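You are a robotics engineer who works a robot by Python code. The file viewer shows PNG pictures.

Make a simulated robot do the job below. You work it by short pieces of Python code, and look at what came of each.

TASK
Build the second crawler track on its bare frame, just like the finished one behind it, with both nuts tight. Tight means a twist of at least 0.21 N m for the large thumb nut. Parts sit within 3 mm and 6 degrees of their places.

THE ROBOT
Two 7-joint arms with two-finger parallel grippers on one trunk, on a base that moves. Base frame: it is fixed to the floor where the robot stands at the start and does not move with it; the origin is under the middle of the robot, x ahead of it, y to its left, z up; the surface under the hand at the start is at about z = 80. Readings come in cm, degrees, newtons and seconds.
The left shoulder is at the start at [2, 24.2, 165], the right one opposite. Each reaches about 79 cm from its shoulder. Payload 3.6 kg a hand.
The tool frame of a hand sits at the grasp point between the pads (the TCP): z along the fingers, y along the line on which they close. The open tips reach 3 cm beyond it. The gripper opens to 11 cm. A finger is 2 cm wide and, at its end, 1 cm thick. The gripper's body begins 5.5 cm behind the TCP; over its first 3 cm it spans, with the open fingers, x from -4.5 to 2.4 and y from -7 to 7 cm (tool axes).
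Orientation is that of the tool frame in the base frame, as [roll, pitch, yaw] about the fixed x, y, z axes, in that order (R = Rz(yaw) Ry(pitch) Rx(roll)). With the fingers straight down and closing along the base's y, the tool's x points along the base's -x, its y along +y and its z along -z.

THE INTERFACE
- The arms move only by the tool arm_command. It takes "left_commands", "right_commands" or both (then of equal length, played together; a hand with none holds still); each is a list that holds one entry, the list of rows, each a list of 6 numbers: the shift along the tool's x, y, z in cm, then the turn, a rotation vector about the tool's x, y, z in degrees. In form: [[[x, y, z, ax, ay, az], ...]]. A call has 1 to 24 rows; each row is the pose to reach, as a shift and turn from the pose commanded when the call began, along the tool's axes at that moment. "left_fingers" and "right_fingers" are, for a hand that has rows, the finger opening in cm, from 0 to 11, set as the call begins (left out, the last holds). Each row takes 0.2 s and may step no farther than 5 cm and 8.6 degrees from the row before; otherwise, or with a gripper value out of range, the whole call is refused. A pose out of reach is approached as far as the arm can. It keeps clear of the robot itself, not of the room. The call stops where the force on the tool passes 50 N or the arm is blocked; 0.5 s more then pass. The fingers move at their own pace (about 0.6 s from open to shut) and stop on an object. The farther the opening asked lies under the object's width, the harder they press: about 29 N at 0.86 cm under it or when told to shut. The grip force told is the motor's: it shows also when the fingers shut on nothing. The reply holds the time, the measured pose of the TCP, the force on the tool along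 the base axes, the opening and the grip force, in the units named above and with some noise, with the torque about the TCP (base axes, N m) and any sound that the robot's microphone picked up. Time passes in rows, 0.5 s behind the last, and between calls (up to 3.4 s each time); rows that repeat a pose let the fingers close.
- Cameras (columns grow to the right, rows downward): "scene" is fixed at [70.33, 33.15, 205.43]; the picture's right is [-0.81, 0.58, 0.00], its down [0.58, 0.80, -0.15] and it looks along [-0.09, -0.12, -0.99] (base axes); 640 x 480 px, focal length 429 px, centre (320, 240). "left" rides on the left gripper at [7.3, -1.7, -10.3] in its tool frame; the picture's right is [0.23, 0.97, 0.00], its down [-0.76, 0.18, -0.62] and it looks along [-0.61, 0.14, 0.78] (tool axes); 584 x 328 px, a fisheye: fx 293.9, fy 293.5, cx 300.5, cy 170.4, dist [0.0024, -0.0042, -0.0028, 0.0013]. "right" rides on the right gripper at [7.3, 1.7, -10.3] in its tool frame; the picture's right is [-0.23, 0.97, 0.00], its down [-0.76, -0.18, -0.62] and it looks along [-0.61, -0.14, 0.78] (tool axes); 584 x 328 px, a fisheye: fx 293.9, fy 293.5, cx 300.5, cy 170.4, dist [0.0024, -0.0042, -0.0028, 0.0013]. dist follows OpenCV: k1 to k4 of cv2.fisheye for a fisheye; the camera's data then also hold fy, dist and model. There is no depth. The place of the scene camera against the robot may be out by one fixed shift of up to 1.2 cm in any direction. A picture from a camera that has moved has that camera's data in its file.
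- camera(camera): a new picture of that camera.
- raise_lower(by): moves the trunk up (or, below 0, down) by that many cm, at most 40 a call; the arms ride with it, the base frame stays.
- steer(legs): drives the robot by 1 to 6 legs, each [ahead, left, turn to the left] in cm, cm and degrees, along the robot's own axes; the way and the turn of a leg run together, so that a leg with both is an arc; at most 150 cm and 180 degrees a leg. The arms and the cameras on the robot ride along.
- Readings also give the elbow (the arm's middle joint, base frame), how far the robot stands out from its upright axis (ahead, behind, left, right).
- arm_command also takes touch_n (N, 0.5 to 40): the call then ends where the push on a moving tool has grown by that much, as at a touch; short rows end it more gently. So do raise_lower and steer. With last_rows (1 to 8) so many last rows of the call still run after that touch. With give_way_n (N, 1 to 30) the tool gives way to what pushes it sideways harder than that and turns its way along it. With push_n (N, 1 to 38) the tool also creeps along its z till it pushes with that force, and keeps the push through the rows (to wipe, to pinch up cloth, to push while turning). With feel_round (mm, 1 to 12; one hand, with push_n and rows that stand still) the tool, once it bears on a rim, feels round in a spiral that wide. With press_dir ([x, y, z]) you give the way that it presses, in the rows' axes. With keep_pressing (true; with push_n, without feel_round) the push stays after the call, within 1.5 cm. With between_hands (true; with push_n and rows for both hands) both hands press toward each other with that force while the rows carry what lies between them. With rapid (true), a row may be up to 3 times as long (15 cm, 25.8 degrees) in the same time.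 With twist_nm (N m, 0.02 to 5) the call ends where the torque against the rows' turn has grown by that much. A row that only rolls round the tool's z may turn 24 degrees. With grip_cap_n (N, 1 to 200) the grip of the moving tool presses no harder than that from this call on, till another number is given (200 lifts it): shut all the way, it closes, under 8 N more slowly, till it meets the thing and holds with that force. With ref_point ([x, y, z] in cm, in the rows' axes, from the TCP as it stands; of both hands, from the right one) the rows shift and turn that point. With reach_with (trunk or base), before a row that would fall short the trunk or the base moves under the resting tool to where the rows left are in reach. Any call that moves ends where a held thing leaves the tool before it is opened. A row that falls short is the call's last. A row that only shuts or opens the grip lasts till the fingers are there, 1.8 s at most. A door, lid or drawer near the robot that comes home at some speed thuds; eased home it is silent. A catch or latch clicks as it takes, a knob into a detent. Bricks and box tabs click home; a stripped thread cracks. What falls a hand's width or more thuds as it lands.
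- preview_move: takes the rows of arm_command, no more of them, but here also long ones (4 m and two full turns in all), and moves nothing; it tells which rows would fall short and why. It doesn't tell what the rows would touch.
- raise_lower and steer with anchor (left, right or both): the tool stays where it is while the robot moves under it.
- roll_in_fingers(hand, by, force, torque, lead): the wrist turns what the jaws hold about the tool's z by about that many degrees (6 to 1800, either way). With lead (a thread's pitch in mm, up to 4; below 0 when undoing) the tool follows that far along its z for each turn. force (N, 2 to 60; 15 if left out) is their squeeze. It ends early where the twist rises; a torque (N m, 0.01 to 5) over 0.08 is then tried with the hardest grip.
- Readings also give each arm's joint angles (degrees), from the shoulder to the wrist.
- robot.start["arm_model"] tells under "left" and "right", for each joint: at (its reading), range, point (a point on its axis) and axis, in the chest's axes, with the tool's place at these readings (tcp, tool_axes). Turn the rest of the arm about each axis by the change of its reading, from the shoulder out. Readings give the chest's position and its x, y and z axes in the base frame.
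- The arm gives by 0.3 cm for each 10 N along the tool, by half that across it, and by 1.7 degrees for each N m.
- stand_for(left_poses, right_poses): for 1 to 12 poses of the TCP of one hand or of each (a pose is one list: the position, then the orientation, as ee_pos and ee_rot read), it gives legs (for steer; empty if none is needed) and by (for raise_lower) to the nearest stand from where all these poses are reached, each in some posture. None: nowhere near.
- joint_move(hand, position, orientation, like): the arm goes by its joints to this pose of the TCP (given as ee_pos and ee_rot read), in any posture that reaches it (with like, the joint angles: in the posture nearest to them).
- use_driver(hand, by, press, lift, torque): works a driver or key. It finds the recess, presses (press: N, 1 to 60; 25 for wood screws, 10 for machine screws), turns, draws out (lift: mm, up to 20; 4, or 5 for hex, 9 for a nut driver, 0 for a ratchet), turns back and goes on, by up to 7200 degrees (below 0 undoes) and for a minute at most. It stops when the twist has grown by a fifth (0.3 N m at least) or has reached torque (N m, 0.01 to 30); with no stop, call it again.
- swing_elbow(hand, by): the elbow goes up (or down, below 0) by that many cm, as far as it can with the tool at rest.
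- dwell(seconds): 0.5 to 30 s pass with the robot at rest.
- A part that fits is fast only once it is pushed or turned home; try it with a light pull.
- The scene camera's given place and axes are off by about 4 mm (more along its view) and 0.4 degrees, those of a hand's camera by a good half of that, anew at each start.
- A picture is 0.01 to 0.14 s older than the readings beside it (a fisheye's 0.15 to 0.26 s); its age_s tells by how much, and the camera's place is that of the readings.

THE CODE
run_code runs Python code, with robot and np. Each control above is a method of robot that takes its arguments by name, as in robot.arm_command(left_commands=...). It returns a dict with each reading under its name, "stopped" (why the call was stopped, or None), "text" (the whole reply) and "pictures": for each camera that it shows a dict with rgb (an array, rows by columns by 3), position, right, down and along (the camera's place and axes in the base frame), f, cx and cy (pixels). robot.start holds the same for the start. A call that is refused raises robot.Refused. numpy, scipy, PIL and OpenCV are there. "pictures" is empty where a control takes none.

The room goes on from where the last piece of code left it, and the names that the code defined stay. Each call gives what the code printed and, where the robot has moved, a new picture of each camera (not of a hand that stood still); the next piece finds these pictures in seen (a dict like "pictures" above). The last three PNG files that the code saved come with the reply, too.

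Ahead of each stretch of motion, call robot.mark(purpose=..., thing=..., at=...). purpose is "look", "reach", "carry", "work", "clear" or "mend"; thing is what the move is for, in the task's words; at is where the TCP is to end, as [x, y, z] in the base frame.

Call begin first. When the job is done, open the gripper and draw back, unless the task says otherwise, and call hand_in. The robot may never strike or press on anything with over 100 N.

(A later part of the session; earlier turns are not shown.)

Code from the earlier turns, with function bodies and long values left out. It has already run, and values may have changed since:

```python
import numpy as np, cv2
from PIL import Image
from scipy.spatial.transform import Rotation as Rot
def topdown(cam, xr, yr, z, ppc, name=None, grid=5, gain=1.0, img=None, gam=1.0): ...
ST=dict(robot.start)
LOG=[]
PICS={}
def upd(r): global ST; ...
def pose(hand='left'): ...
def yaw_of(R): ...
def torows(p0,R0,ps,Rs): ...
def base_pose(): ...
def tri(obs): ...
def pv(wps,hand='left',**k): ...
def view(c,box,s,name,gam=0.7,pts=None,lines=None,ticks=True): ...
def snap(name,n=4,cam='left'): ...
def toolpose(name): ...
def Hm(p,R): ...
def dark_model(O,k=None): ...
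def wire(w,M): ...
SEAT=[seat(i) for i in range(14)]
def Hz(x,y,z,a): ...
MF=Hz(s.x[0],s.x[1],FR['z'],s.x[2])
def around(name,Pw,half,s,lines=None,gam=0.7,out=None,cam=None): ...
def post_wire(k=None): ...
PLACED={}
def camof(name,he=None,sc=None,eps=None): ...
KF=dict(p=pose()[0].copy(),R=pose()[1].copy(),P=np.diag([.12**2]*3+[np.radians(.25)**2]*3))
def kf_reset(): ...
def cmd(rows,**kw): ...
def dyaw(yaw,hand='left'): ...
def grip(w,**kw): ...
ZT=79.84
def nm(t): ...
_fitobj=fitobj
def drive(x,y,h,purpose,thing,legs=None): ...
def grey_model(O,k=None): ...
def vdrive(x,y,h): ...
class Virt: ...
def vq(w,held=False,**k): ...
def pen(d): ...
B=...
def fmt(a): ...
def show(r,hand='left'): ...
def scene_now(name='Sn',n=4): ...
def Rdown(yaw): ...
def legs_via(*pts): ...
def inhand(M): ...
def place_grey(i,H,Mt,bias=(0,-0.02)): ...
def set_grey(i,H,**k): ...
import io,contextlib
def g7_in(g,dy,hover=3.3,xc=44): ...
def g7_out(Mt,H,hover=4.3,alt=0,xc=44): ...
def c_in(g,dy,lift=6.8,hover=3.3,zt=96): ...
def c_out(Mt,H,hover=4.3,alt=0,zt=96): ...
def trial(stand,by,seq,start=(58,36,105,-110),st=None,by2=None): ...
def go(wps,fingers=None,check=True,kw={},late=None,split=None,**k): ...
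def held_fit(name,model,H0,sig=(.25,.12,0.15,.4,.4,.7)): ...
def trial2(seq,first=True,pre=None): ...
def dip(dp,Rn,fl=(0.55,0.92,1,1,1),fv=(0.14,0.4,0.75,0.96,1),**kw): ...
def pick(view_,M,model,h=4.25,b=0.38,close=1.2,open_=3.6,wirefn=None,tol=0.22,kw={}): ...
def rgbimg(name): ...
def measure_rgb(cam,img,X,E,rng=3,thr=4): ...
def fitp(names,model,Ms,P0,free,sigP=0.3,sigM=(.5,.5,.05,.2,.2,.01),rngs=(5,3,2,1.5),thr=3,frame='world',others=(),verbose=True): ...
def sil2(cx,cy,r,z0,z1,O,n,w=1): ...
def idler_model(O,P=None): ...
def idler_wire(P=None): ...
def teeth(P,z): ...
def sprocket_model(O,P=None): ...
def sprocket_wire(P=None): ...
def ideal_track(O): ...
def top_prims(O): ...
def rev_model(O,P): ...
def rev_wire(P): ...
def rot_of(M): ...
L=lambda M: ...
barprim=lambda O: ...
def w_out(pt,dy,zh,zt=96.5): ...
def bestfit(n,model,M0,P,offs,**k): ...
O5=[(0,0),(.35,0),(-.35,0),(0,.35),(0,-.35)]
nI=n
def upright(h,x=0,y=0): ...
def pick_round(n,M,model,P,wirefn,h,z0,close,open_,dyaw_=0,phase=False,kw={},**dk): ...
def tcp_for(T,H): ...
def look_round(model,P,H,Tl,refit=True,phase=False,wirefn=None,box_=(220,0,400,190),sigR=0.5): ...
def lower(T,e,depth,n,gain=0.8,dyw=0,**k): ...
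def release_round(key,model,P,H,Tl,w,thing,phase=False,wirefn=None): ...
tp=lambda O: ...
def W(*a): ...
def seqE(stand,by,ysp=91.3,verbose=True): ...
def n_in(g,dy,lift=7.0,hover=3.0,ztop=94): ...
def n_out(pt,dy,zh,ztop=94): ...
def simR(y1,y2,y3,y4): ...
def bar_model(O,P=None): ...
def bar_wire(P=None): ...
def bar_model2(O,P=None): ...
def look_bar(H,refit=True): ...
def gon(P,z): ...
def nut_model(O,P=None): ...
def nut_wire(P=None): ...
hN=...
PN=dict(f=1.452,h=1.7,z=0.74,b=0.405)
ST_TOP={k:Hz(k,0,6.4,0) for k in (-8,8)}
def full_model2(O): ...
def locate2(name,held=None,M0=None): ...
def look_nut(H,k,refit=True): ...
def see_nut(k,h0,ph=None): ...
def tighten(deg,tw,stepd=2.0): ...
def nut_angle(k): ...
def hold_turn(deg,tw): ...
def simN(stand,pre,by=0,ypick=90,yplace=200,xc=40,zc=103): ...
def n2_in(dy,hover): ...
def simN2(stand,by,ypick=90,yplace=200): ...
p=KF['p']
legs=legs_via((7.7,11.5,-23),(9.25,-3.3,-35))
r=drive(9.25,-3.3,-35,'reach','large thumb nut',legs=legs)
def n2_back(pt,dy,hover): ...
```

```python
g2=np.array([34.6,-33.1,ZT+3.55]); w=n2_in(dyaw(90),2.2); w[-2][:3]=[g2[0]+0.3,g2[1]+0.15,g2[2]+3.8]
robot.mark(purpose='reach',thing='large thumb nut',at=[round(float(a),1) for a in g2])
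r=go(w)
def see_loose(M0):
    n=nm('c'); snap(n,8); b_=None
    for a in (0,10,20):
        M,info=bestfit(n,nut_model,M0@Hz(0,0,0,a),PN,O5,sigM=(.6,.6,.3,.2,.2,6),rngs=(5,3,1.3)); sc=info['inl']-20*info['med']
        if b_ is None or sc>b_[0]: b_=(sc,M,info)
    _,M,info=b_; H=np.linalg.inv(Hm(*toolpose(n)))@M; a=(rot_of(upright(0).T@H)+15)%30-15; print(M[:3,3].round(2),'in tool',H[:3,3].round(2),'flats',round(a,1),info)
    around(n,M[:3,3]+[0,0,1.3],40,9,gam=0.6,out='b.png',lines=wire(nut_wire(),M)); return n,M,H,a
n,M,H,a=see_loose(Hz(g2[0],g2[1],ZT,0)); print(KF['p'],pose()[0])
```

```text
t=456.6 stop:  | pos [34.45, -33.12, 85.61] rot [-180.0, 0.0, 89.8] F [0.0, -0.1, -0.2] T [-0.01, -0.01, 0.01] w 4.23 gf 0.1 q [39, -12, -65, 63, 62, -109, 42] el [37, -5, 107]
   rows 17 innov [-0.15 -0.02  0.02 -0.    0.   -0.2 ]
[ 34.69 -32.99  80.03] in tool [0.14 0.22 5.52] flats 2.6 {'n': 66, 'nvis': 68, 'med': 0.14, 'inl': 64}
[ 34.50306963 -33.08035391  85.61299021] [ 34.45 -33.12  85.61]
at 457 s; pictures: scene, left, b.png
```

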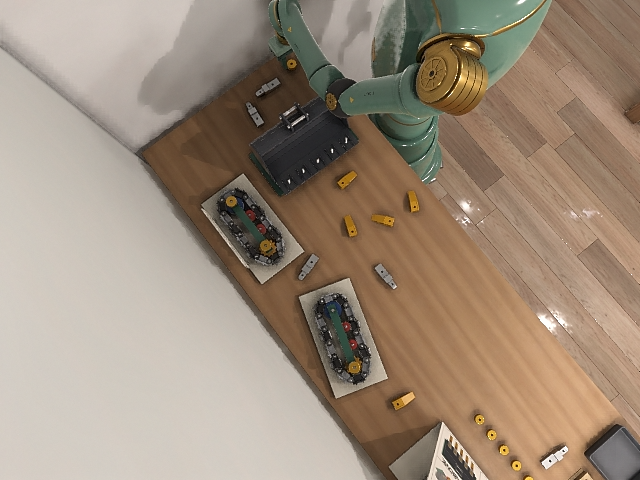

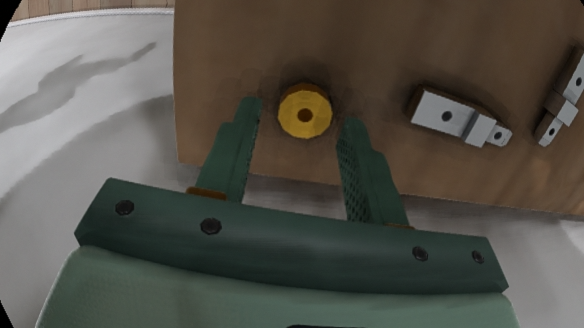

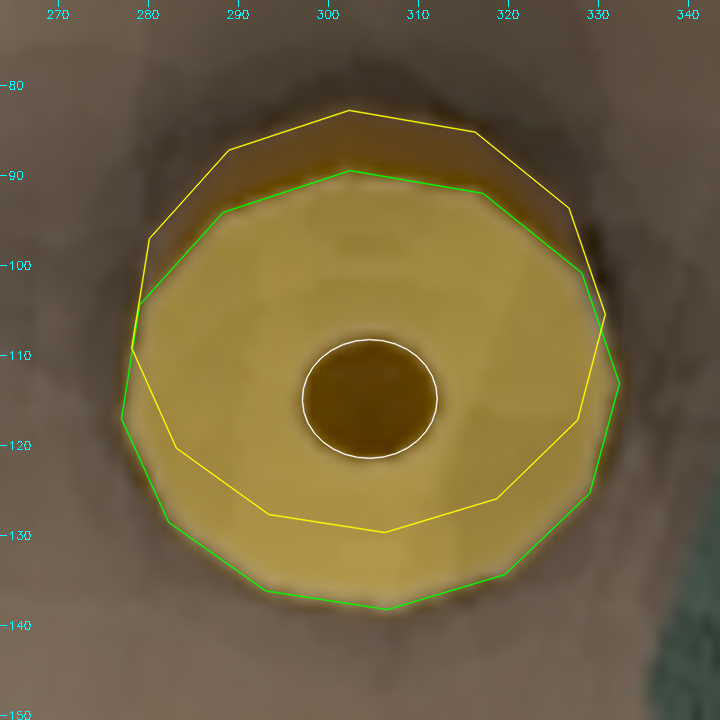

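```python
dp=KF['R']@np.array([0.11,0.18,0]); dp[2]=-2.1
r=dip(dp,Rdown(yaw_of(KF['R'])+a),fl=(0.55,0.95,1,1),fv=(0.25,0.65,0.95,1))
n,M,H,a=see_loose(M)
```

```text
t=457.8 stop:  | pos [34.76, -33.03, 83.43] rot [180.0, -0.1, 92.5] F [-0.1, 0.3, -1.2] T [0.03, -0.03, 0.0] w 4.23 gf 0.0 q [38, -12, -65, 58, 59, -103, 41] el [37, -5, 107]
[ 34.65 -33.02  80.1 ] in tool [-0.   -0.12  3.31] flats 3.2 {'n': 61, 'nvis': 68, 'med': 0.18, 'inl': 59}
at 458 s; pictures: scene, left, b.png
```

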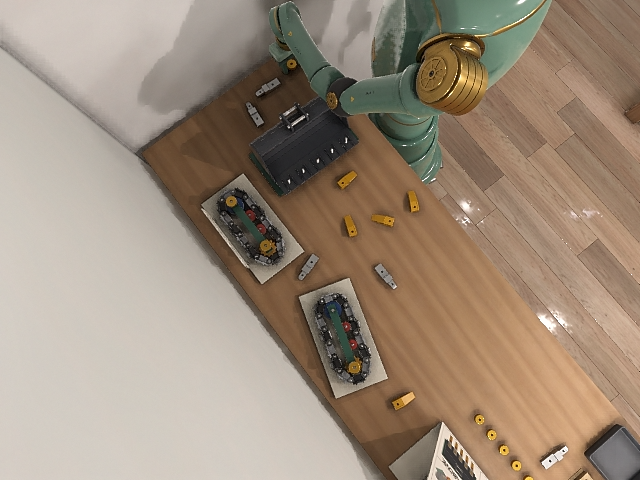

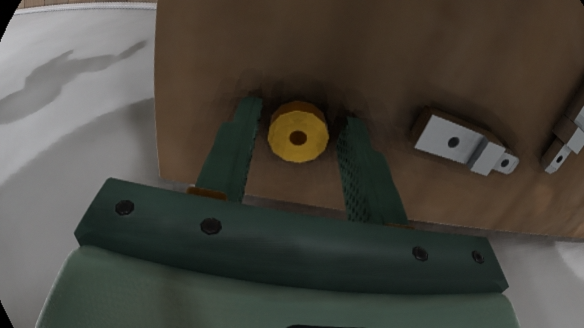

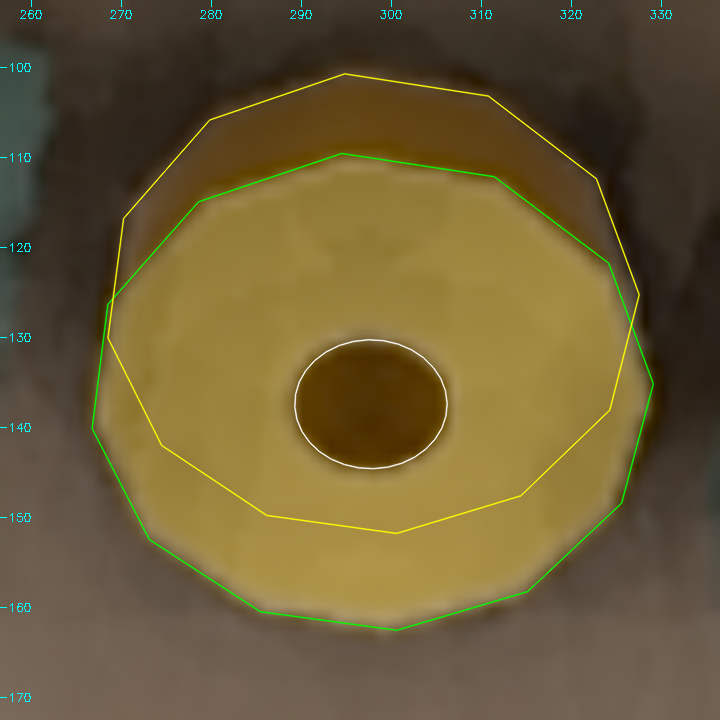

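```python
r=grip(1.7); n=nm('h'); snap(n,8); H0=H.copy(); H0[1,3]=0
HW,info=bestfit(n,nut_model,H0,PN,O5[:3],sigM=(.3,.1,.1,.3,.3,5),rngs=(3,1.3),frame='tool'); print(HW[:3,3],np.degrees(HW[:2,2]),rot_of(upright(0).T@HW),info)
assert 2.65<ST['left_gripper_width']<2.95 and abs(HW[0,3])<0.25
y=190; pt=tcp_for(MF@ST_TOP[-8],HW)(y); w=n2_back(pt,dyaw(y),0.8)
with Virt(): a=vq(w,held=True); print(fmt(a),a['clk'])
robot.mark(purpose='carry',thing='large thumb nut',at=[round(float(a),1) for a in pt])
r=go(w)
v,Mv,T,e,HW=look_nut(HW,-8); print(KF['p'],pose()[0])
```

```text
t=458.4 stop:  | pos [34.78, -33.05, 83.48] rot [-179.9, -0.1, 92.4] F [0.0, 0.0, -0.4] T [0.0, 0.0, 0.0] w 2.89 gf 29.0 q [38, -12, -65, 58, 59, -104, 41] el [36, -4, 108]
[-0.0227453   0.00680616  3.36300133] [-0.10006377  0.07174445] -89.95183632782188 {'n': 61, 'nvis': 62, 'med': 0.25, 'inl': 50}
n26 mg11(j2) err0.0 cl2.9 q[-25, 67, 18, 74, 98, -87, 48] el[41, 39, 120] dq11 q6 123 {'arm:wallR': 3.1, 'hand:model': 2.9, 'hand:bback': 3.7, 'hand:wallR': 3.2}
t=464.8 stop:  | pos [68.52, 35.72, 91.77] rot [179.7, 0.0, -169.8] F [0.3, 0.1, -0.1] T [-0.02, -0.01, 0.0] w 2.89 gf 29.0 q [-25, 68, 17, 74, 99, -87, 48] el [41, 39, 120]
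   rows 27 innov [0.05 0.02 0.16 0.3  0.05 0.2 ]
frame2 {'n': 586, 'nvis': 944, 'med': 0.37, 'inl': 423, 'dx': [-0.01, -0.01, -0.02, 0.11, -0.0, -0.0]} [ 0.07  0.13 -0.05]
held [-0.03  0.    3.38] err (array([-0.06, -0.11,  0.93]), array([-0.1, -0.2,  0. ]))
[68.47191905 35.69979797 91.70758138] [68.52 35.72 91.77]
at 465 s; pictures: scene, left, b.png
```

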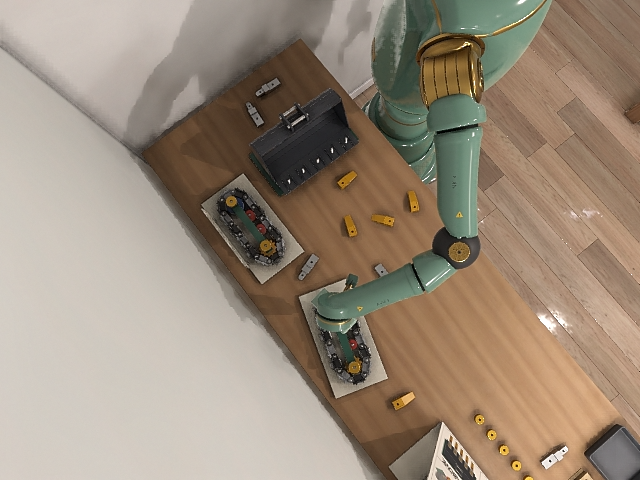

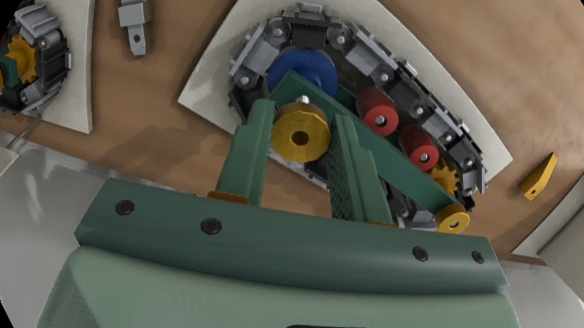

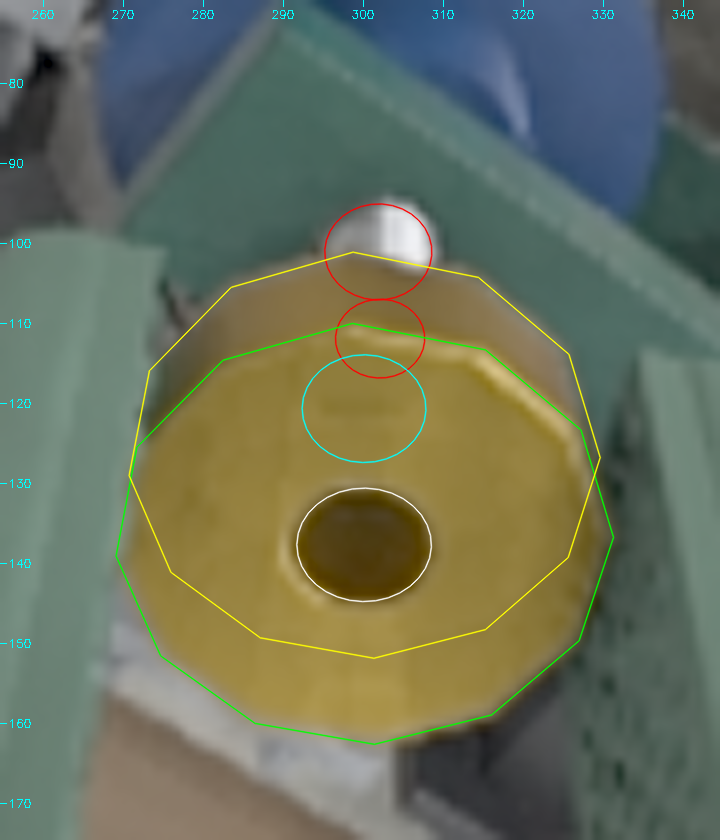

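```python
p0,R0=KF['p'].copy(),KF['R'].copy(); lat=T[:3,:3]@np.array([-e[0][0]*0.7,-e[0][1]*0.7,0])
r=cmd(torows(p0,R0,[p0+lat-[0,0,d] for d in (0.2,0.55,0.85,1.15,1.4,1.6,1.75,1.9,2.05,2.2)],[R0]*10),touch_n=4); show(r); print(r['stopped'])
v,Mv,T,e,HW=look_nut(HW,-8)
```

```text
t=466.2 stop: stopped in row 5 (left hand): the force on the tool changed  | pos [68.48, 35.67, 91.12] rot [179.8, 0.0, -169.8] F [-2.2, 0.4, 1.4] T [-0.03, 0.12, 0.0] w 2.89 gf 29.0 q [-24, 67, 16, 74, 98, -86, 48] el [41, 39, 120]
stopped in row 5 (left hand): the force on the tool changed by as much as was asked; the commanded pose now lies on the row's line, as far along as the tool got
frame2 {'n': 567, 'nvis': 909, 'med': 0.38, 'inl': 401, 'dx': [-0.0, -0.0, -0.01, 0.05, -0.01, -0.01]} [ 0.04 -0.   -0.07]
held [-0.03  0.    3.39] err (array([-0.08, -0.01,  0.31]), array([ 0. , -0.3,  0. ]))
at 466 s; pictures: scene, left, b.png
```

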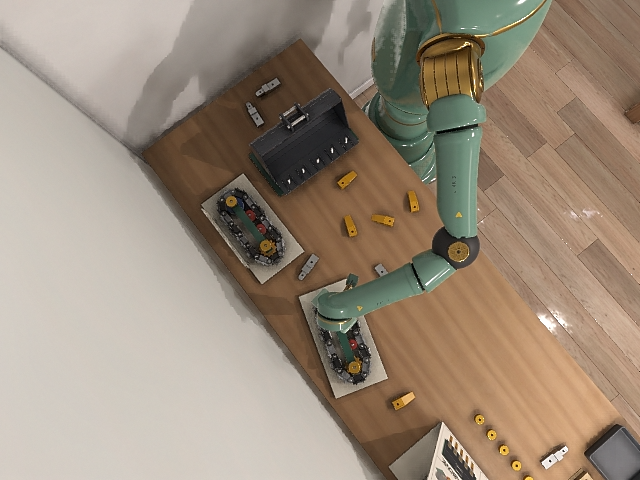

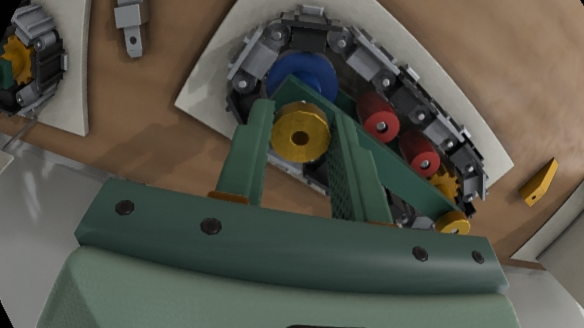

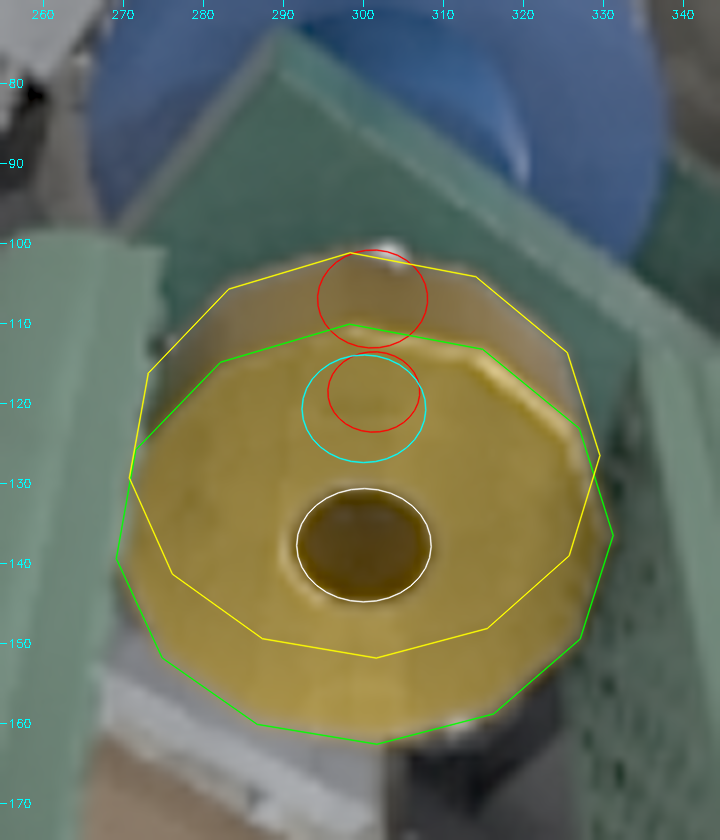

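```python
kf_reset(); p0,R0=KF['p'].copy(),KF['R'].copy(); lat=np.array([-0.07,0.06,0])
r=cmd(torows(p0,R0,[p0+lat-[0,0,d] for d in (0.0,0.15,0.35,0.6,0.85,1.05,1.2,1.35,1.5)],[R0]*9),touch_n=6); show(r); print(r['stopped'])
v,Mv,T,e,HW=look_nut(HW,-8)
```

```text
t=468.6 stop: stopped in row 9 (left hand): the force on the tool changed  | pos [68.24, 35.62, 90.17] rot [-179.8, 0.1, -170.0] F [-2.8, -3.3, 1.8] T [-0.01, 0.04, -0.01] w 2.89 gf 29.1 q [-22, 66, 14, 72, 97, -85, 46] el [41, 39, 119]
stopped in row 9 (left hand): the force on the tool changed by as much as was asked; the commanded pose now lies on the row's line, as far along as the tool got
frame2 {'n': 527, 'nvis': 862, 'med': 0.39, 'inl': 384, 'dx': [-0.0, -0.0, -0.01, 0.08, 0.02, -0.01]} [-0.05  0.08  0.03]
held [-0.03 -0.01  3.4 ] err (array([-0.06,  0.08, -0.74]), array([0.4, 0. , 0. ]))
at 469 s; pictures: scene, left, b.png
```

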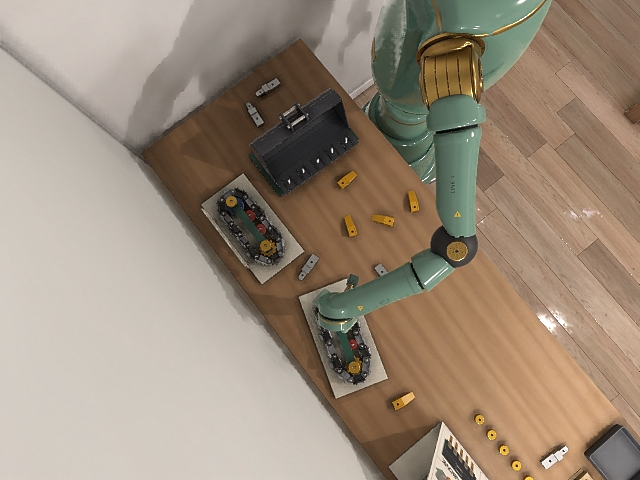

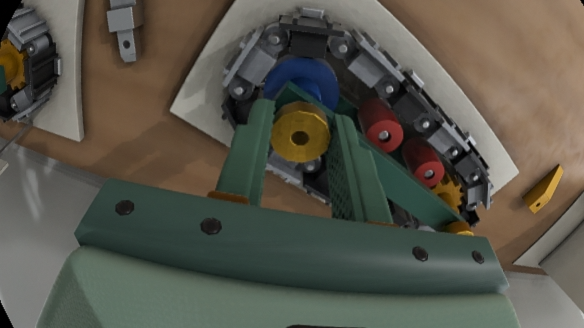

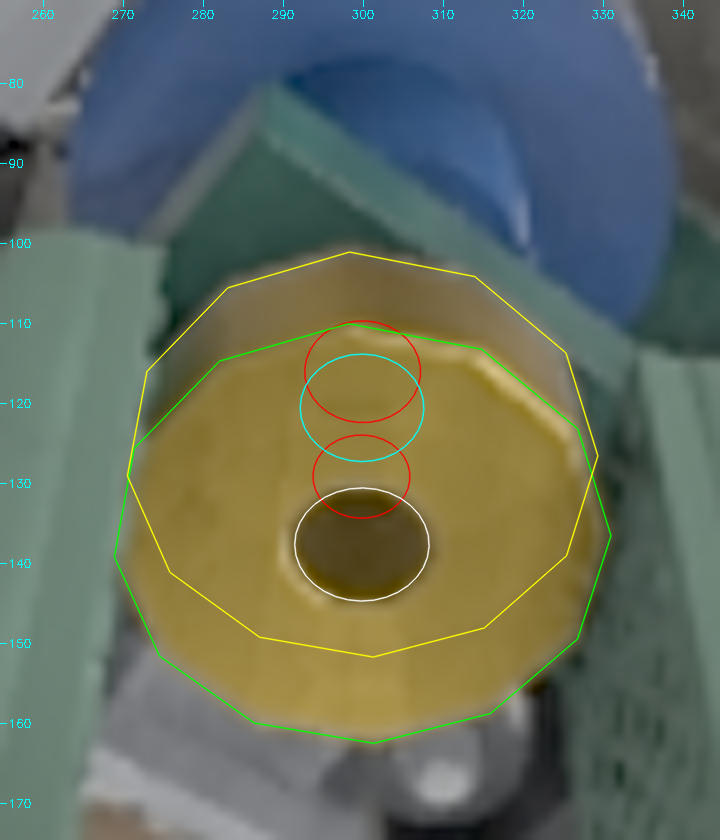

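```python
p=KF['p']; robot.mark(purpose='work',thing='large thumb nut',at=[round(float(a),1) for a in (p[0],p[1],p[2]-0.5)])
rows=[[0.04,-0.04,0,0,0,float(a)] for a in [8]+list(range(22,191,14))+[195]]
r=upd(robot.arm_command(left_commands=[rows],push_n=4,twist_nm=0.2)); kf_reset(); show(r); print(r['stopped'])
```

```text
t=472.0 stop:  | pos [68.45, 35.72, 90.0] rot [180.0, -0.8, -4.8] F [5.1, -1.0, 2.5] T [-0.08, -0.07, 0.01] w 2.89 gf 28.8 q [-20, 62, 18, 72, 94, -89, -148] el [41, 38, 117]
None
at 472 s; pictures: scene, left
```

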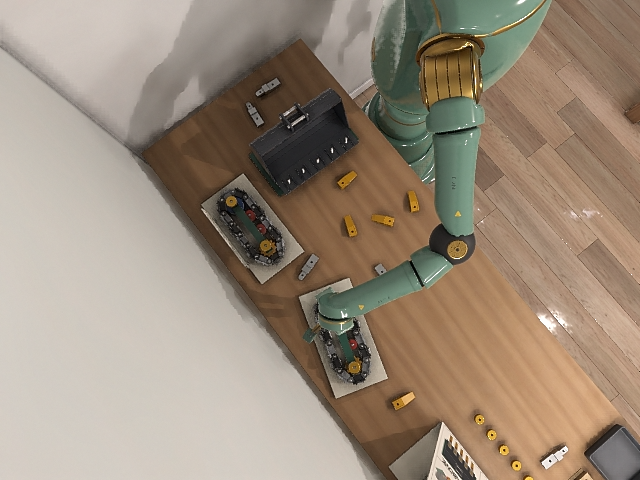

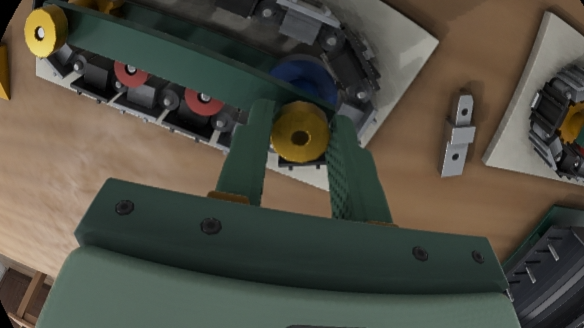

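```python
sh=[0.04,0.0,-0.12]
rows=[[0,0,0,0,0,0],sh+[0,0,-3]]+[sh+[0,0,-a] for a in (23,46,69,92,115,136,147,150)]
r=upd(robot.arm_command(left_commands=[rows],left_fingers=3.9)); kf_reset(); show(r)
v,Mv,D,H=see_nut(-8,5.6)
```

```text
t=475.1 stop:  | pos [68.39, 35.97, 89.99] rot [180.0, 0.2, 144.9] F [-0.9, 0.4, 0.3] T [-0.02, 0.02, 0.0] w 3.94 gf 0.0 q [-22, 66, 14, 72, 97, -84, 1] el [41, 39, 119]
frame2 {'n': 596, 'nvis': 1093, 'med': 0.35, 'inl': 442, 'dx': [-0.02, -0.01, -0.03, 0.03, -0.04, -0.02]} [ 0.1   0.05 -0.03]
nut on frame [-7.98  0.06  5.61] flats 9.9 | in tool [-0.04 -0.03  3.38] flats 0.1 {'n': 62, 'nvis': 68, 'med': 0.23, 'inl': 54}
at 475 s; pictures: scene, left, b.png
```

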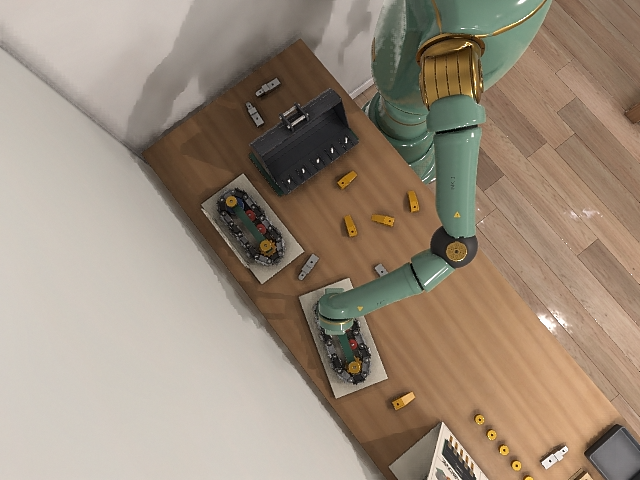

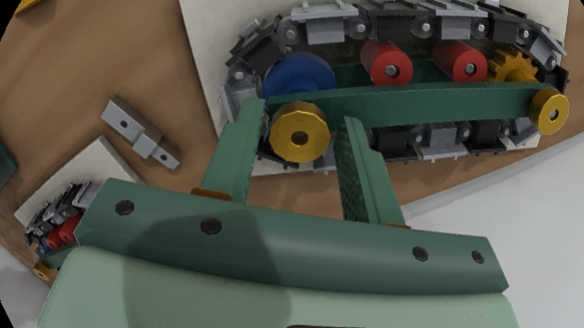

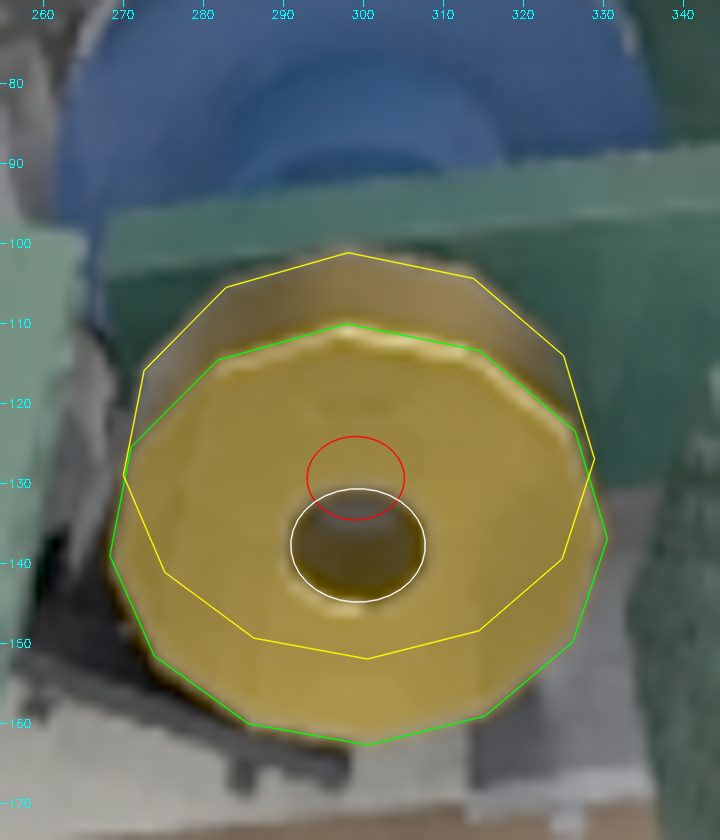

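```python
r=upd(robot.roll_in_fingers(hand='left',by=1440,force=15,torque=0.35,lead=1.25)); kf_reset(); show(r); print(r['stopped'])
v,Mv,D,H=see_nut(-8,5.15); print(rot_of(np.linalg.inv(MF)@Mv))
c=scene_now('S12',6); view(camof('S12'),(290,270,400,405),5,'a.png',gam=0.7,lines=wire(post_wire()[-1:],MF))
```

```text
t=540.7 stop:  | pos [68.39, 35.82, 89.79] rot [179.6, 0.7, -5.7] F [-1.0, -0.5, 0.3] T [0.04, 0.03, -0.02] w 4.45 gf 0.0 q [-20, 67, 12, 70, 98, -84, -150] el [42, 38, 119]
   >> fingers rolled: 1230.0
   >> strokes: 8
None
frame2 {'n': 379, 'nvis': 876, 'med': 0.36, 'inl': 278, 'dx': [-0.03, 0.02, -0.07, 0.17, -0.03, -0.17]} [-0.01  0.12 -0.12]
nut on frame [-7.98 -0.    5.15] flats 6.5 | in tool [0.03 0.01 3.69] flats -2.9 {'n': 53, 'nvis': 68, 'med': 0.19, 'inl': 48}
-0.1646395519625637
at 541 s; pictures: scene, left, b.png, a.png
```

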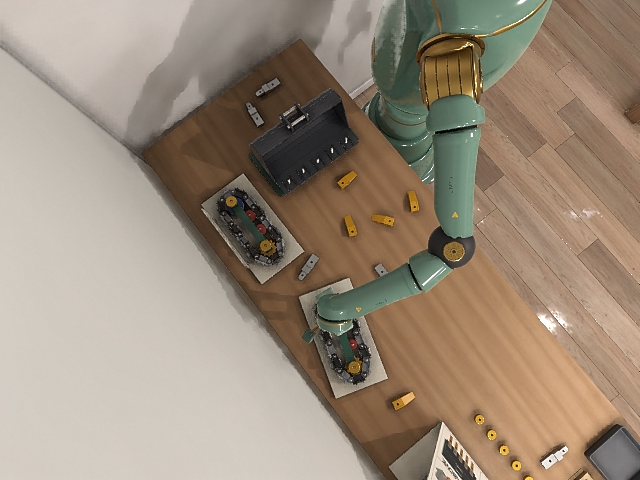

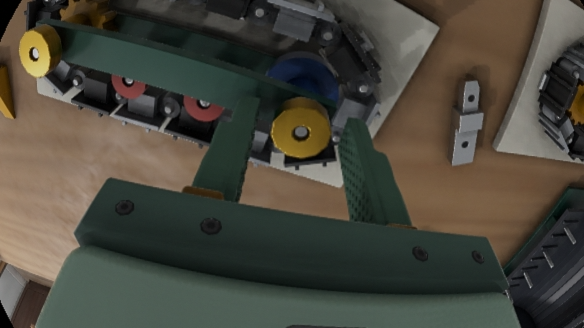

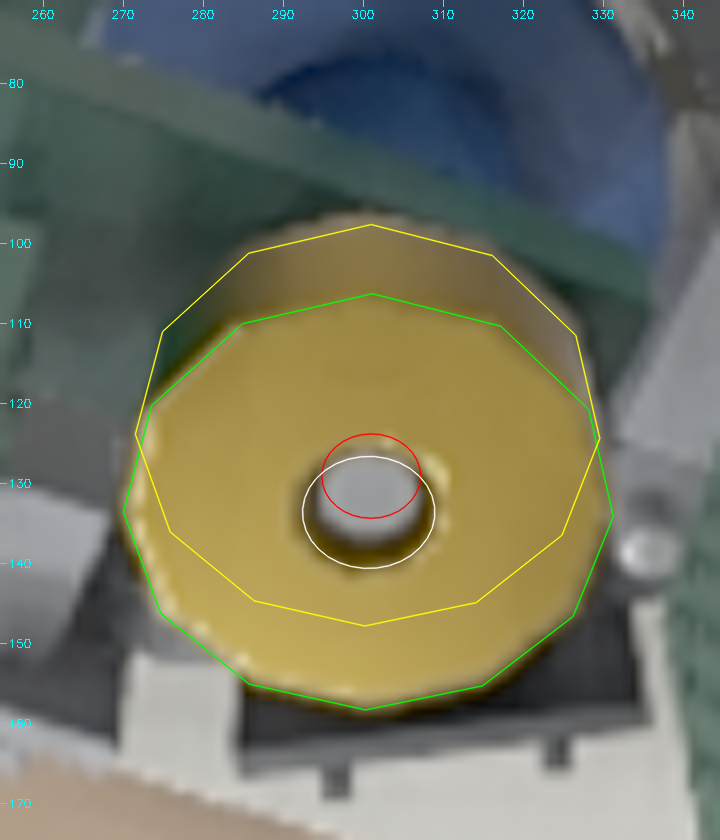

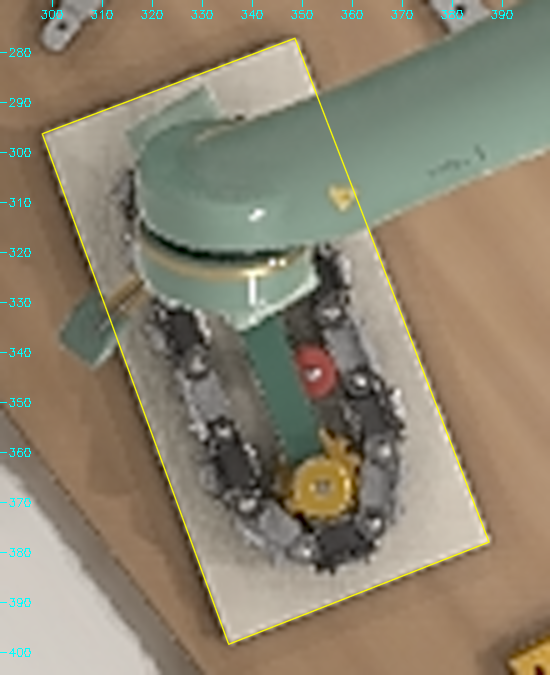

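```python
p0,R0=KF['p'].copy(),KF['R'].copy(); y0=yaw_of(R0); p1=p0+R0@np.array([0.02,0.01,0])-[0,0,0.22]
Rs=[Rdown(y0+a) for a in (5,26,48,70,92,110,119,121)]
rows=torows(p0,R0,[p1]*len(Rs),Rs)
r=upd(robot.arm_command(left_commands=[[[float(x) for x in w_] for w_ in rows]])); kf_reset(); show(r)
v,Mv,D,H=see_nut(-8,5.15)
```

```text
t=542.7 stop:  | pos [68.52, 35.58, 89.39] rot [179.6, -0.1, 115.4] F [0.0, 0.7, 0.0] T [0.01, 0.02, -0.03] w 4.45 gf 0.1 q [-24, 72, 6, 71, 101, -76, -30] el [42, 39, 121]
frame2 {'n': 395, 'nvis': 1162, 'med': 0.3, 'inl': 306, 'dx': [0.01, 0.01, 0.01, -0.02, -0.02, -0.0]} [ 0.01  0.03 -0.11]
nut on frame [-7.98  0.03  5.16] flats 9.8 | in tool [0.03 0.08 3.31] flats 0.1 {'n': 60, 'nvis': 68, 'med': 0.22, 'inl': 50}
at 543 s; pictures: scene, left, b.png
```

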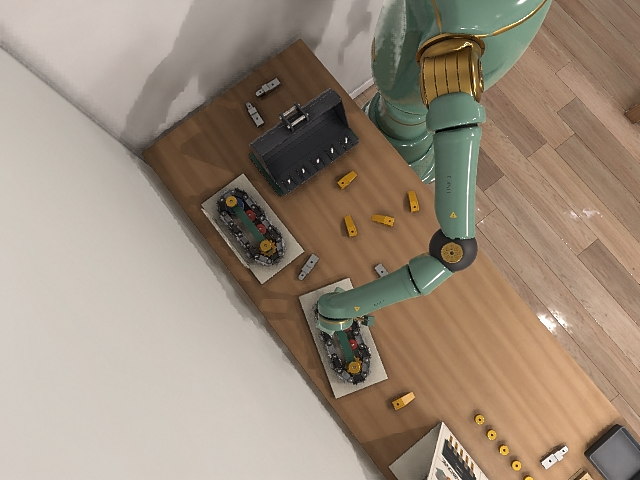

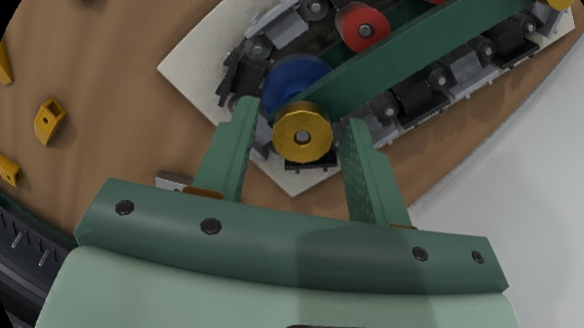

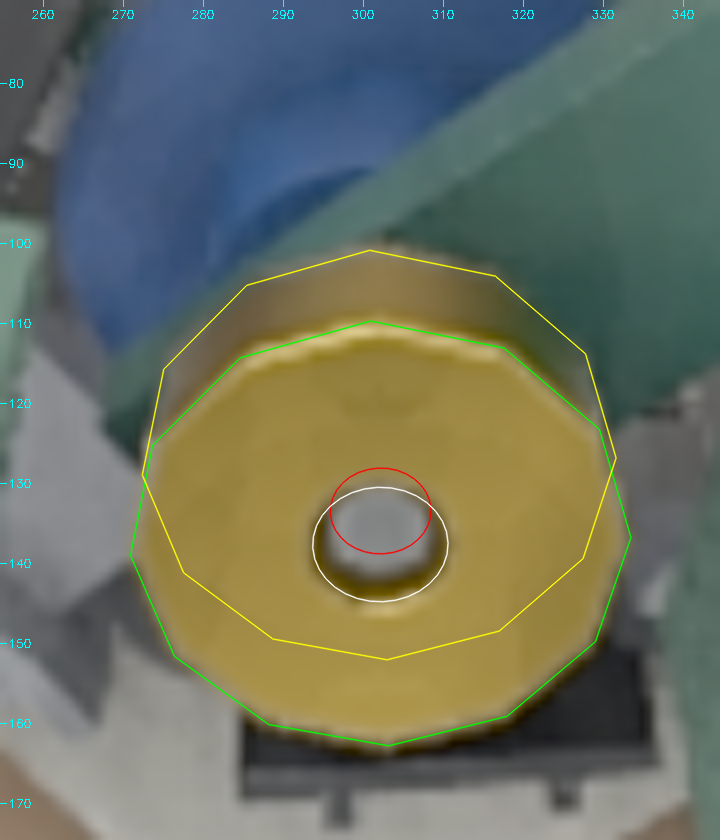

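```python
r=upd(robot.roll_in_fingers(hand='left',by=100,force=25,torque=0.35,lead=1.25)); kf_reset(); show(r); print(r['stopped'])
v,Mv,D,H=see_nut(-8,5.15); print(rot_of(np.linalg.inv(MF)@Mv))
```

```text
t=556.6 stop: the twist at the wrist rose to the torque asked for | pos [68.38, 35.59, 89.59] rot [-179.9, 0.1, 102.2] F [-0.4, 0.3, -0.9] T [0.01, 0.0, -0.03] w 4.53 gf 0.0 q [-23, 71, 6, 71, 101, -77, -43] el [43, 39, 121]
   >> fingers rolled: 47.0
   >> strokes: 2
   >> stopped: the twist at the wrist rose to the torque asked for
the twist at the wrist rose to the torque asked for
frame2 {'n': 330, 'nvis': 1168, 'med': 0.32, 'inl': 256, 'dx': [0.01, -0.0, -0.0, 0.01, 0.0, -0.04]} [-0.01  0.02  0.04]
nut on frame [-7.96  0.01  5.12] flats 2.4 | in tool [0.11 0.04 3.42] flats 5.0 {'n': 61, 'nvis': 68, 'med': 0.32, 'inl': 51}
-0.12758730442873925
at 557 s; pictures: scene, left, b.png
```

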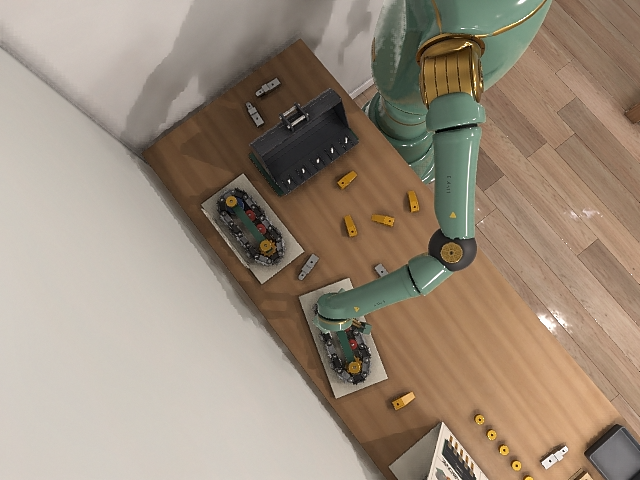

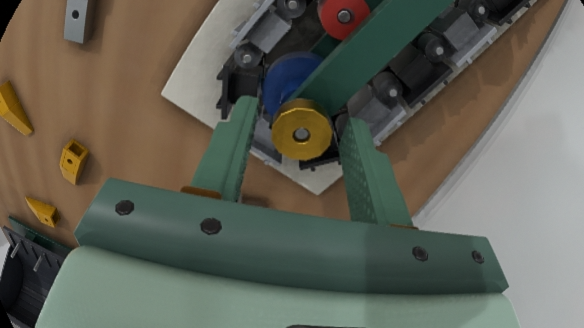

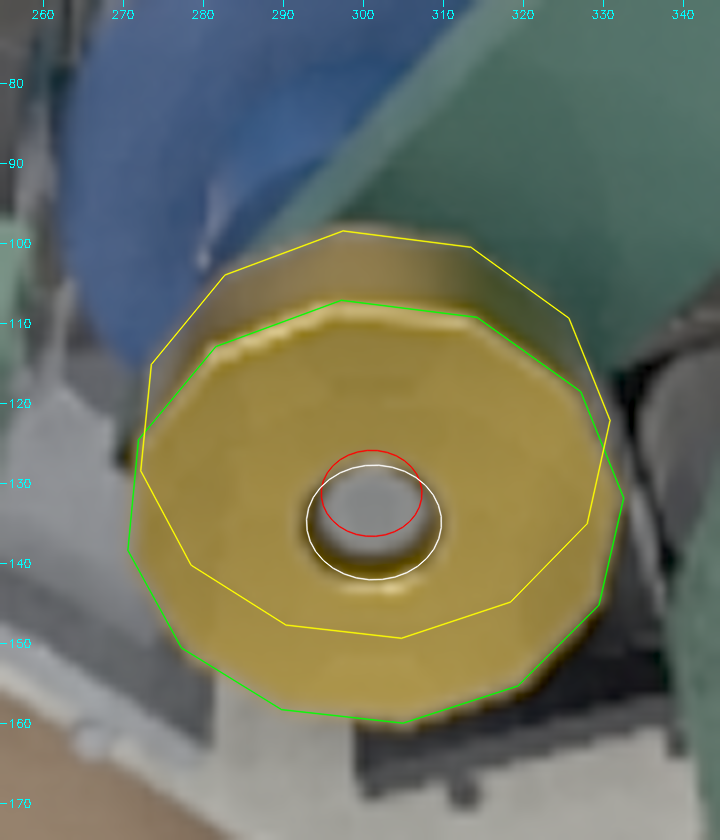

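```python
p=KF['p']; dy=dyaw(150); w=[[p[0],p[1],p[2]+3,0],[p[0]-3,p[1]+2.5,97,dy*.3],[59,43,100,dy]]
with Virt(): a=vq(w); print(fmt(a),a['clk'])
robot.mark(purpose='clear',thing='second crawler track',at=[59,43,100])
r=go(w); snap('z1',10); scene_now('S13',10)
view(camof('z1'),(60,0,560,220),2.6,'a.png',gam=0.6) if False else None
a=topdown(camof('S13'),(60,84),(26,60),83.3,22,grid=0,gam=0.7); b=topdown(camof('S13'),(62,86),(-14,20),83.3,22,grid=0,gam=0.7)
Image.fromarray(np.vstack([a,b])).save('b.png')
view(camof('z1'),(100,20,500,230),3,'a.png',gam=0.6)
```

```text
n9 mg0(j1) err0.0 cl4.0 q[-66, 54, 62, 94, 106, -97, 7] el[31, 44, 124] dq16 q6 97 {}
t=559.0 stop:  | pos [58.99, 43.09, 99.92] rot [179.9, 0.1, 150.4] F [0.6, 0.0, -1.0] T [-0.01, -0.01, 0.0] w 4.53 gf 0.0 q [-48, 48, 61, 94, 104, -115, 11] el [30, 42, 118]
   rows 10 innov [-0.01  0.09 -0.08  0.04 -0.14  0.4 ]
at 559 s; pictures: scene, left, b.png, a.png
```

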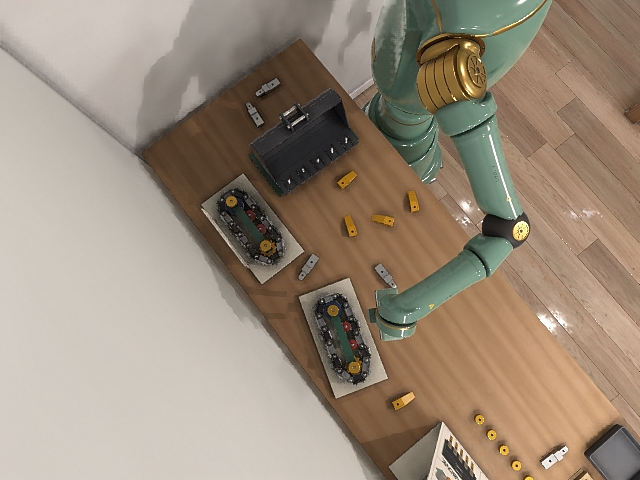

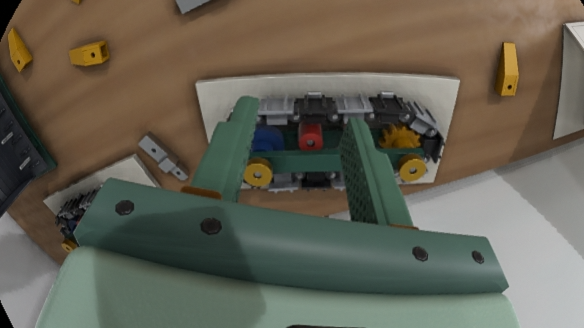

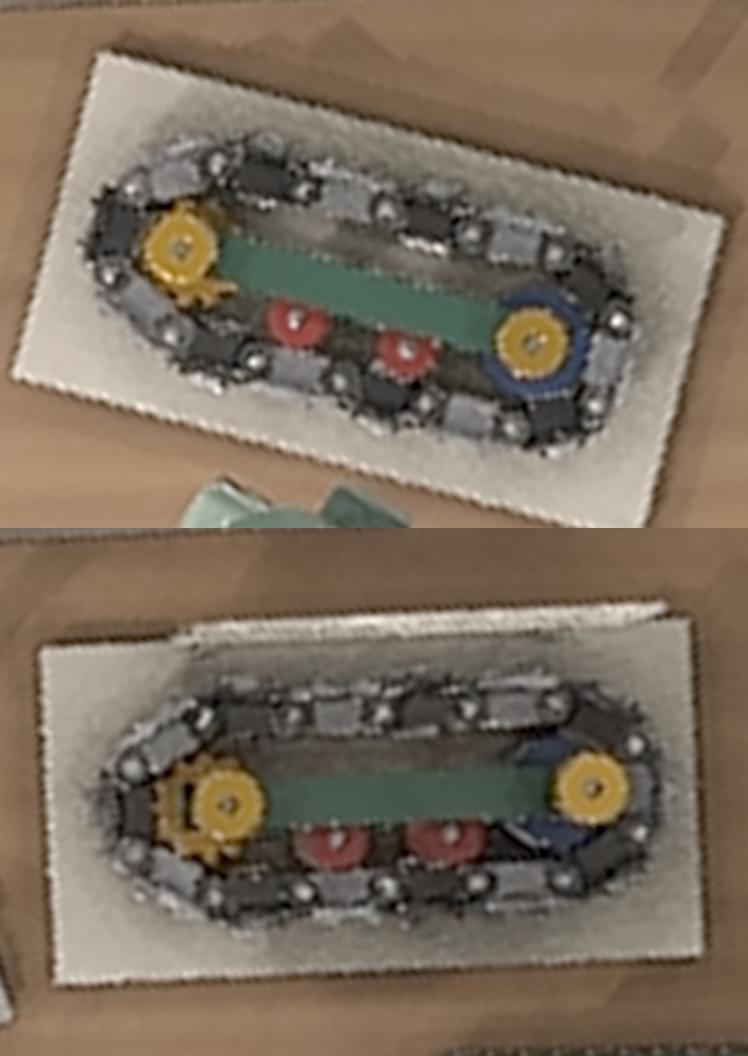

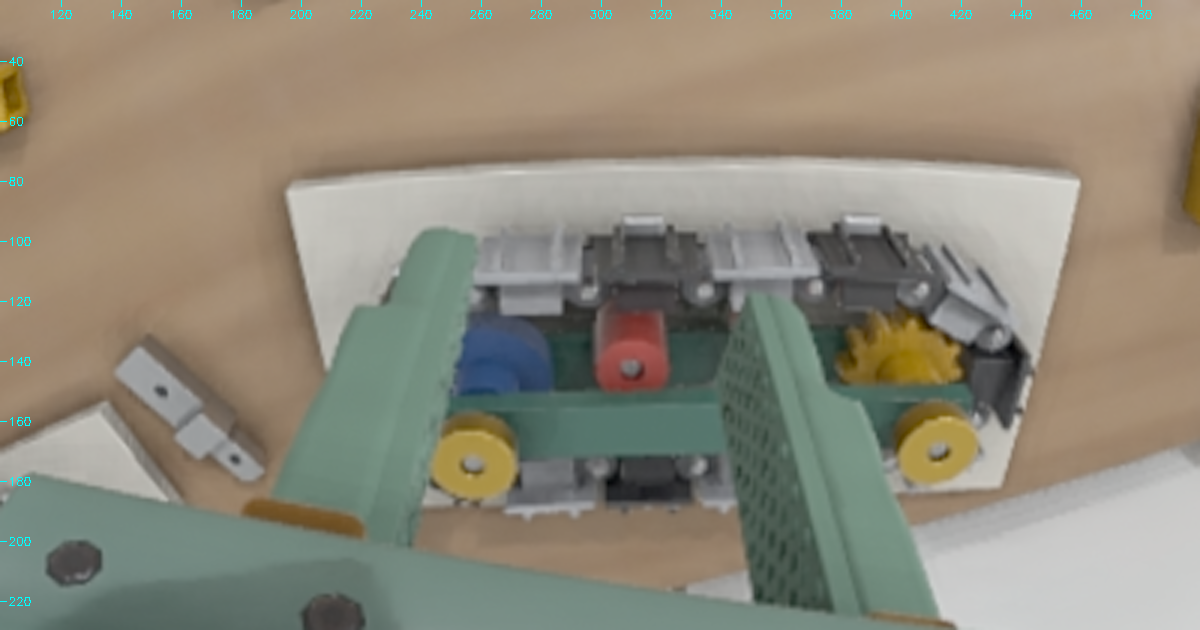

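```python
rec=[k for k in PICS if PICS[k].get('model')=='fisheye' and k[0] in 'pnz' and PICS[k].get('ilog',0)>=PICS[hN]['ilog']]
res={j:[] for j in range(14)}
for k in rec:
    with contextlib.redirect_stdout(io.StringIO()):
        try: Mv=locate2(k)
        except Exception: continue
    for j in range(14):
        model=grey_model if j%2 else dark_model; oth=[(Mv@Mo,mo) for jj,(Mo,mo) in PLACED.items() if jj!=j]+[(Mv@Hz(-8,0,5.2,0),lambda O:nut_model(O))]
        try: M,info=_fitobj(k,model,Mv@SEAT[j]@Hz(0,0,0.05,0),sig=(.25,.25,.06,1,1,4),others=oth,rngs=(3,2,1.2))
        except Exception: continue
        if info['inl']>=28:
            D=np.linalg.inv(Mv@SEAT[j])@M; res[j].append(np.r_[D[:3,3],Rot.from_matrix(D[:3,:3]).as_rotvec(degrees=True)])
for j in range(14):
    R_=np.array(res[j]); print(j,len(R_),np.median(R_,0).round(2) if len(R_) else None)
first=[k for k in PICS if PICS[k].get('model')!='fisheye'][0]; print(first)
A=np.asarray(PICS[first]['rgb'],float); B=np.asarray(PICS['S13']['rgb'],float)
Image.fromarray(np.hstack([A,B]).clip(0,255).astype(np.uint8)).save('a.png')
```

```text
numpy/_core/fromnumeric.py:3860: RuntimeWarning: Mean of empty slice.
  return _methods._mean(a, axis=axis, dtype=dtype,
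numpy/_core/_methods.py:144: RuntimeWarning: invalid value encountered in scalar divide
  ret = ret.dtype.type(ret / rcount)
0 13 [ 0.03  0.02  0.05  0.05 -0.09 -0.4 ]
1 9 [ 0.01  0.1   0.06 -0.14  0.03  1.03]
2 13 [-0.01  0.04  0.05 -0.09  0.09 -1.76]
3 11 [-0.02  0.07  0.06  0.04 -0.08  0.98]
4 10 [-0.08  0.04  0.05 -0.21 -0.09 -0.45]
5 8 [-0.02  0.11  0.07 -0.08 -0.11  2.89]
6 9 [-0.07  0.05  0.06  0.16 -0.1  -2.33]
7 7 [ 0.01 -0.08  0.06 -0.02 -0.05  1.69]
8 11 [-0.02  0.05  0.08  0.19 -0.04  0.86]
9 14 [-0.04  0.09  0.06  0.55  0.02 -0.78]
10 13 [ 0.04  0.03  0.05  0.84  0.14 -0.69]
11 13 [0.03 0.06 0.06 0.67 0.11 1.57]
12 17 [ 0.01  0.03  0.06  0.28  0.04 -1.69]
13 16 [ 0.03 -0.04  0.08  0.07  0.09  1.85]
s0
Traceback (most recent call last):
  File "code210", line 16, in <module>
    A=np.asarray(PICS[first]['rgb'],float); B=np.asarray(PICS['S13']['rgb'],float)
                 ~~~~~~~~~~~^^^^^^^
KeyError: 'rgb'
at 559 s; pictures: none, as the robot has not moved
```

```python
A=np.asarray(robot.start['pictures']['scene']['rgb'],float); B=np.asarray(PICS['S13']['rgb'],float)
Image.fromarray(np.hstack([A,B]).clip(0,255).astype(np.uint8)).save('a.png')
pts={'adapter a':(268,87),'adapter b':(254,114),'tooth a':(347,180),'tooth b':(413,201),'tooth c':(383,220),'tooth d':(350,226),'adapter c':(309,266),'adapter d':(383,271),'tooth e':(404,401),'small nut 1':(479,420),'small nut 2':(491,436),'small nut 3':(504,451),'small nut 4':(516,466),'adapter e':(555,457),'bucket':(318,160),'model':(250,225),'leaflet':(445,440),'frame corner':(349,280)}
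ga,gb=A.mean(2).astype(np.float32),B.mean(2).astype(np.float32)
for k,(u,v_) in pts.items():
    t=ga[v_-8:v_+9,u-8:u+9]; s=gb[v_-12:v_+13,u-12:u+13]; R_=cv2.matchTemplate(s,t,cv2.TM_CCOEFF_NORMED); j=np.unravel_index(R_.argmax(),R_.shape); print(k,(j[1]-4,j[0]-4),round(float(R_.max()),2))
print([l for g_ in LOG for l in g_.get('text','').split('\n') if any(s in l.lower() for s in ('sound','thud','crack','click','heard'))])
```

```text
adapter a (np.int64(0), np.int64(0)) 0.99
adapter b (np.int64(0), np.int64(0)) 1.0
tooth a (np.int64(0), np.int64(0)) 0.95
tooth b (np.int64(0), np.int64(0)) 0.93
tooth c (np.int64(0), np.int64(0)) 1.0
tooth d (np.int64(0), np.int64(0)) 1.0
adapter c (np.int64(0), np.int64(0)) 0.99
adapter d (np.int64(0), np.int64(0)) 1.0
tooth e (np.int64(0), np.int64(0)) 1.0
small nut 1 (np.int64(0), np.int64(0)) 1.0
small nut 2 (np.int64(0), np.int64(0)) 1.0
small nut 3 (np.int64(0), np.int64(0)) 1.0
small nut 4 (np.int64(0), np.int64(0)) 1.0
adapter e (np.int64(0), np.int64(0)) 1.0
bucket (np.int64(0), np.int64(0)) 0.95
model (np.int64(0), np.int64(0)) 0.95
leaflet (np.int64(0), np.int64(0)) 1.0
frame corner (np.int64(0), np.int64(0)) 1.0
[]
at 559 s; pictures: a.png
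```

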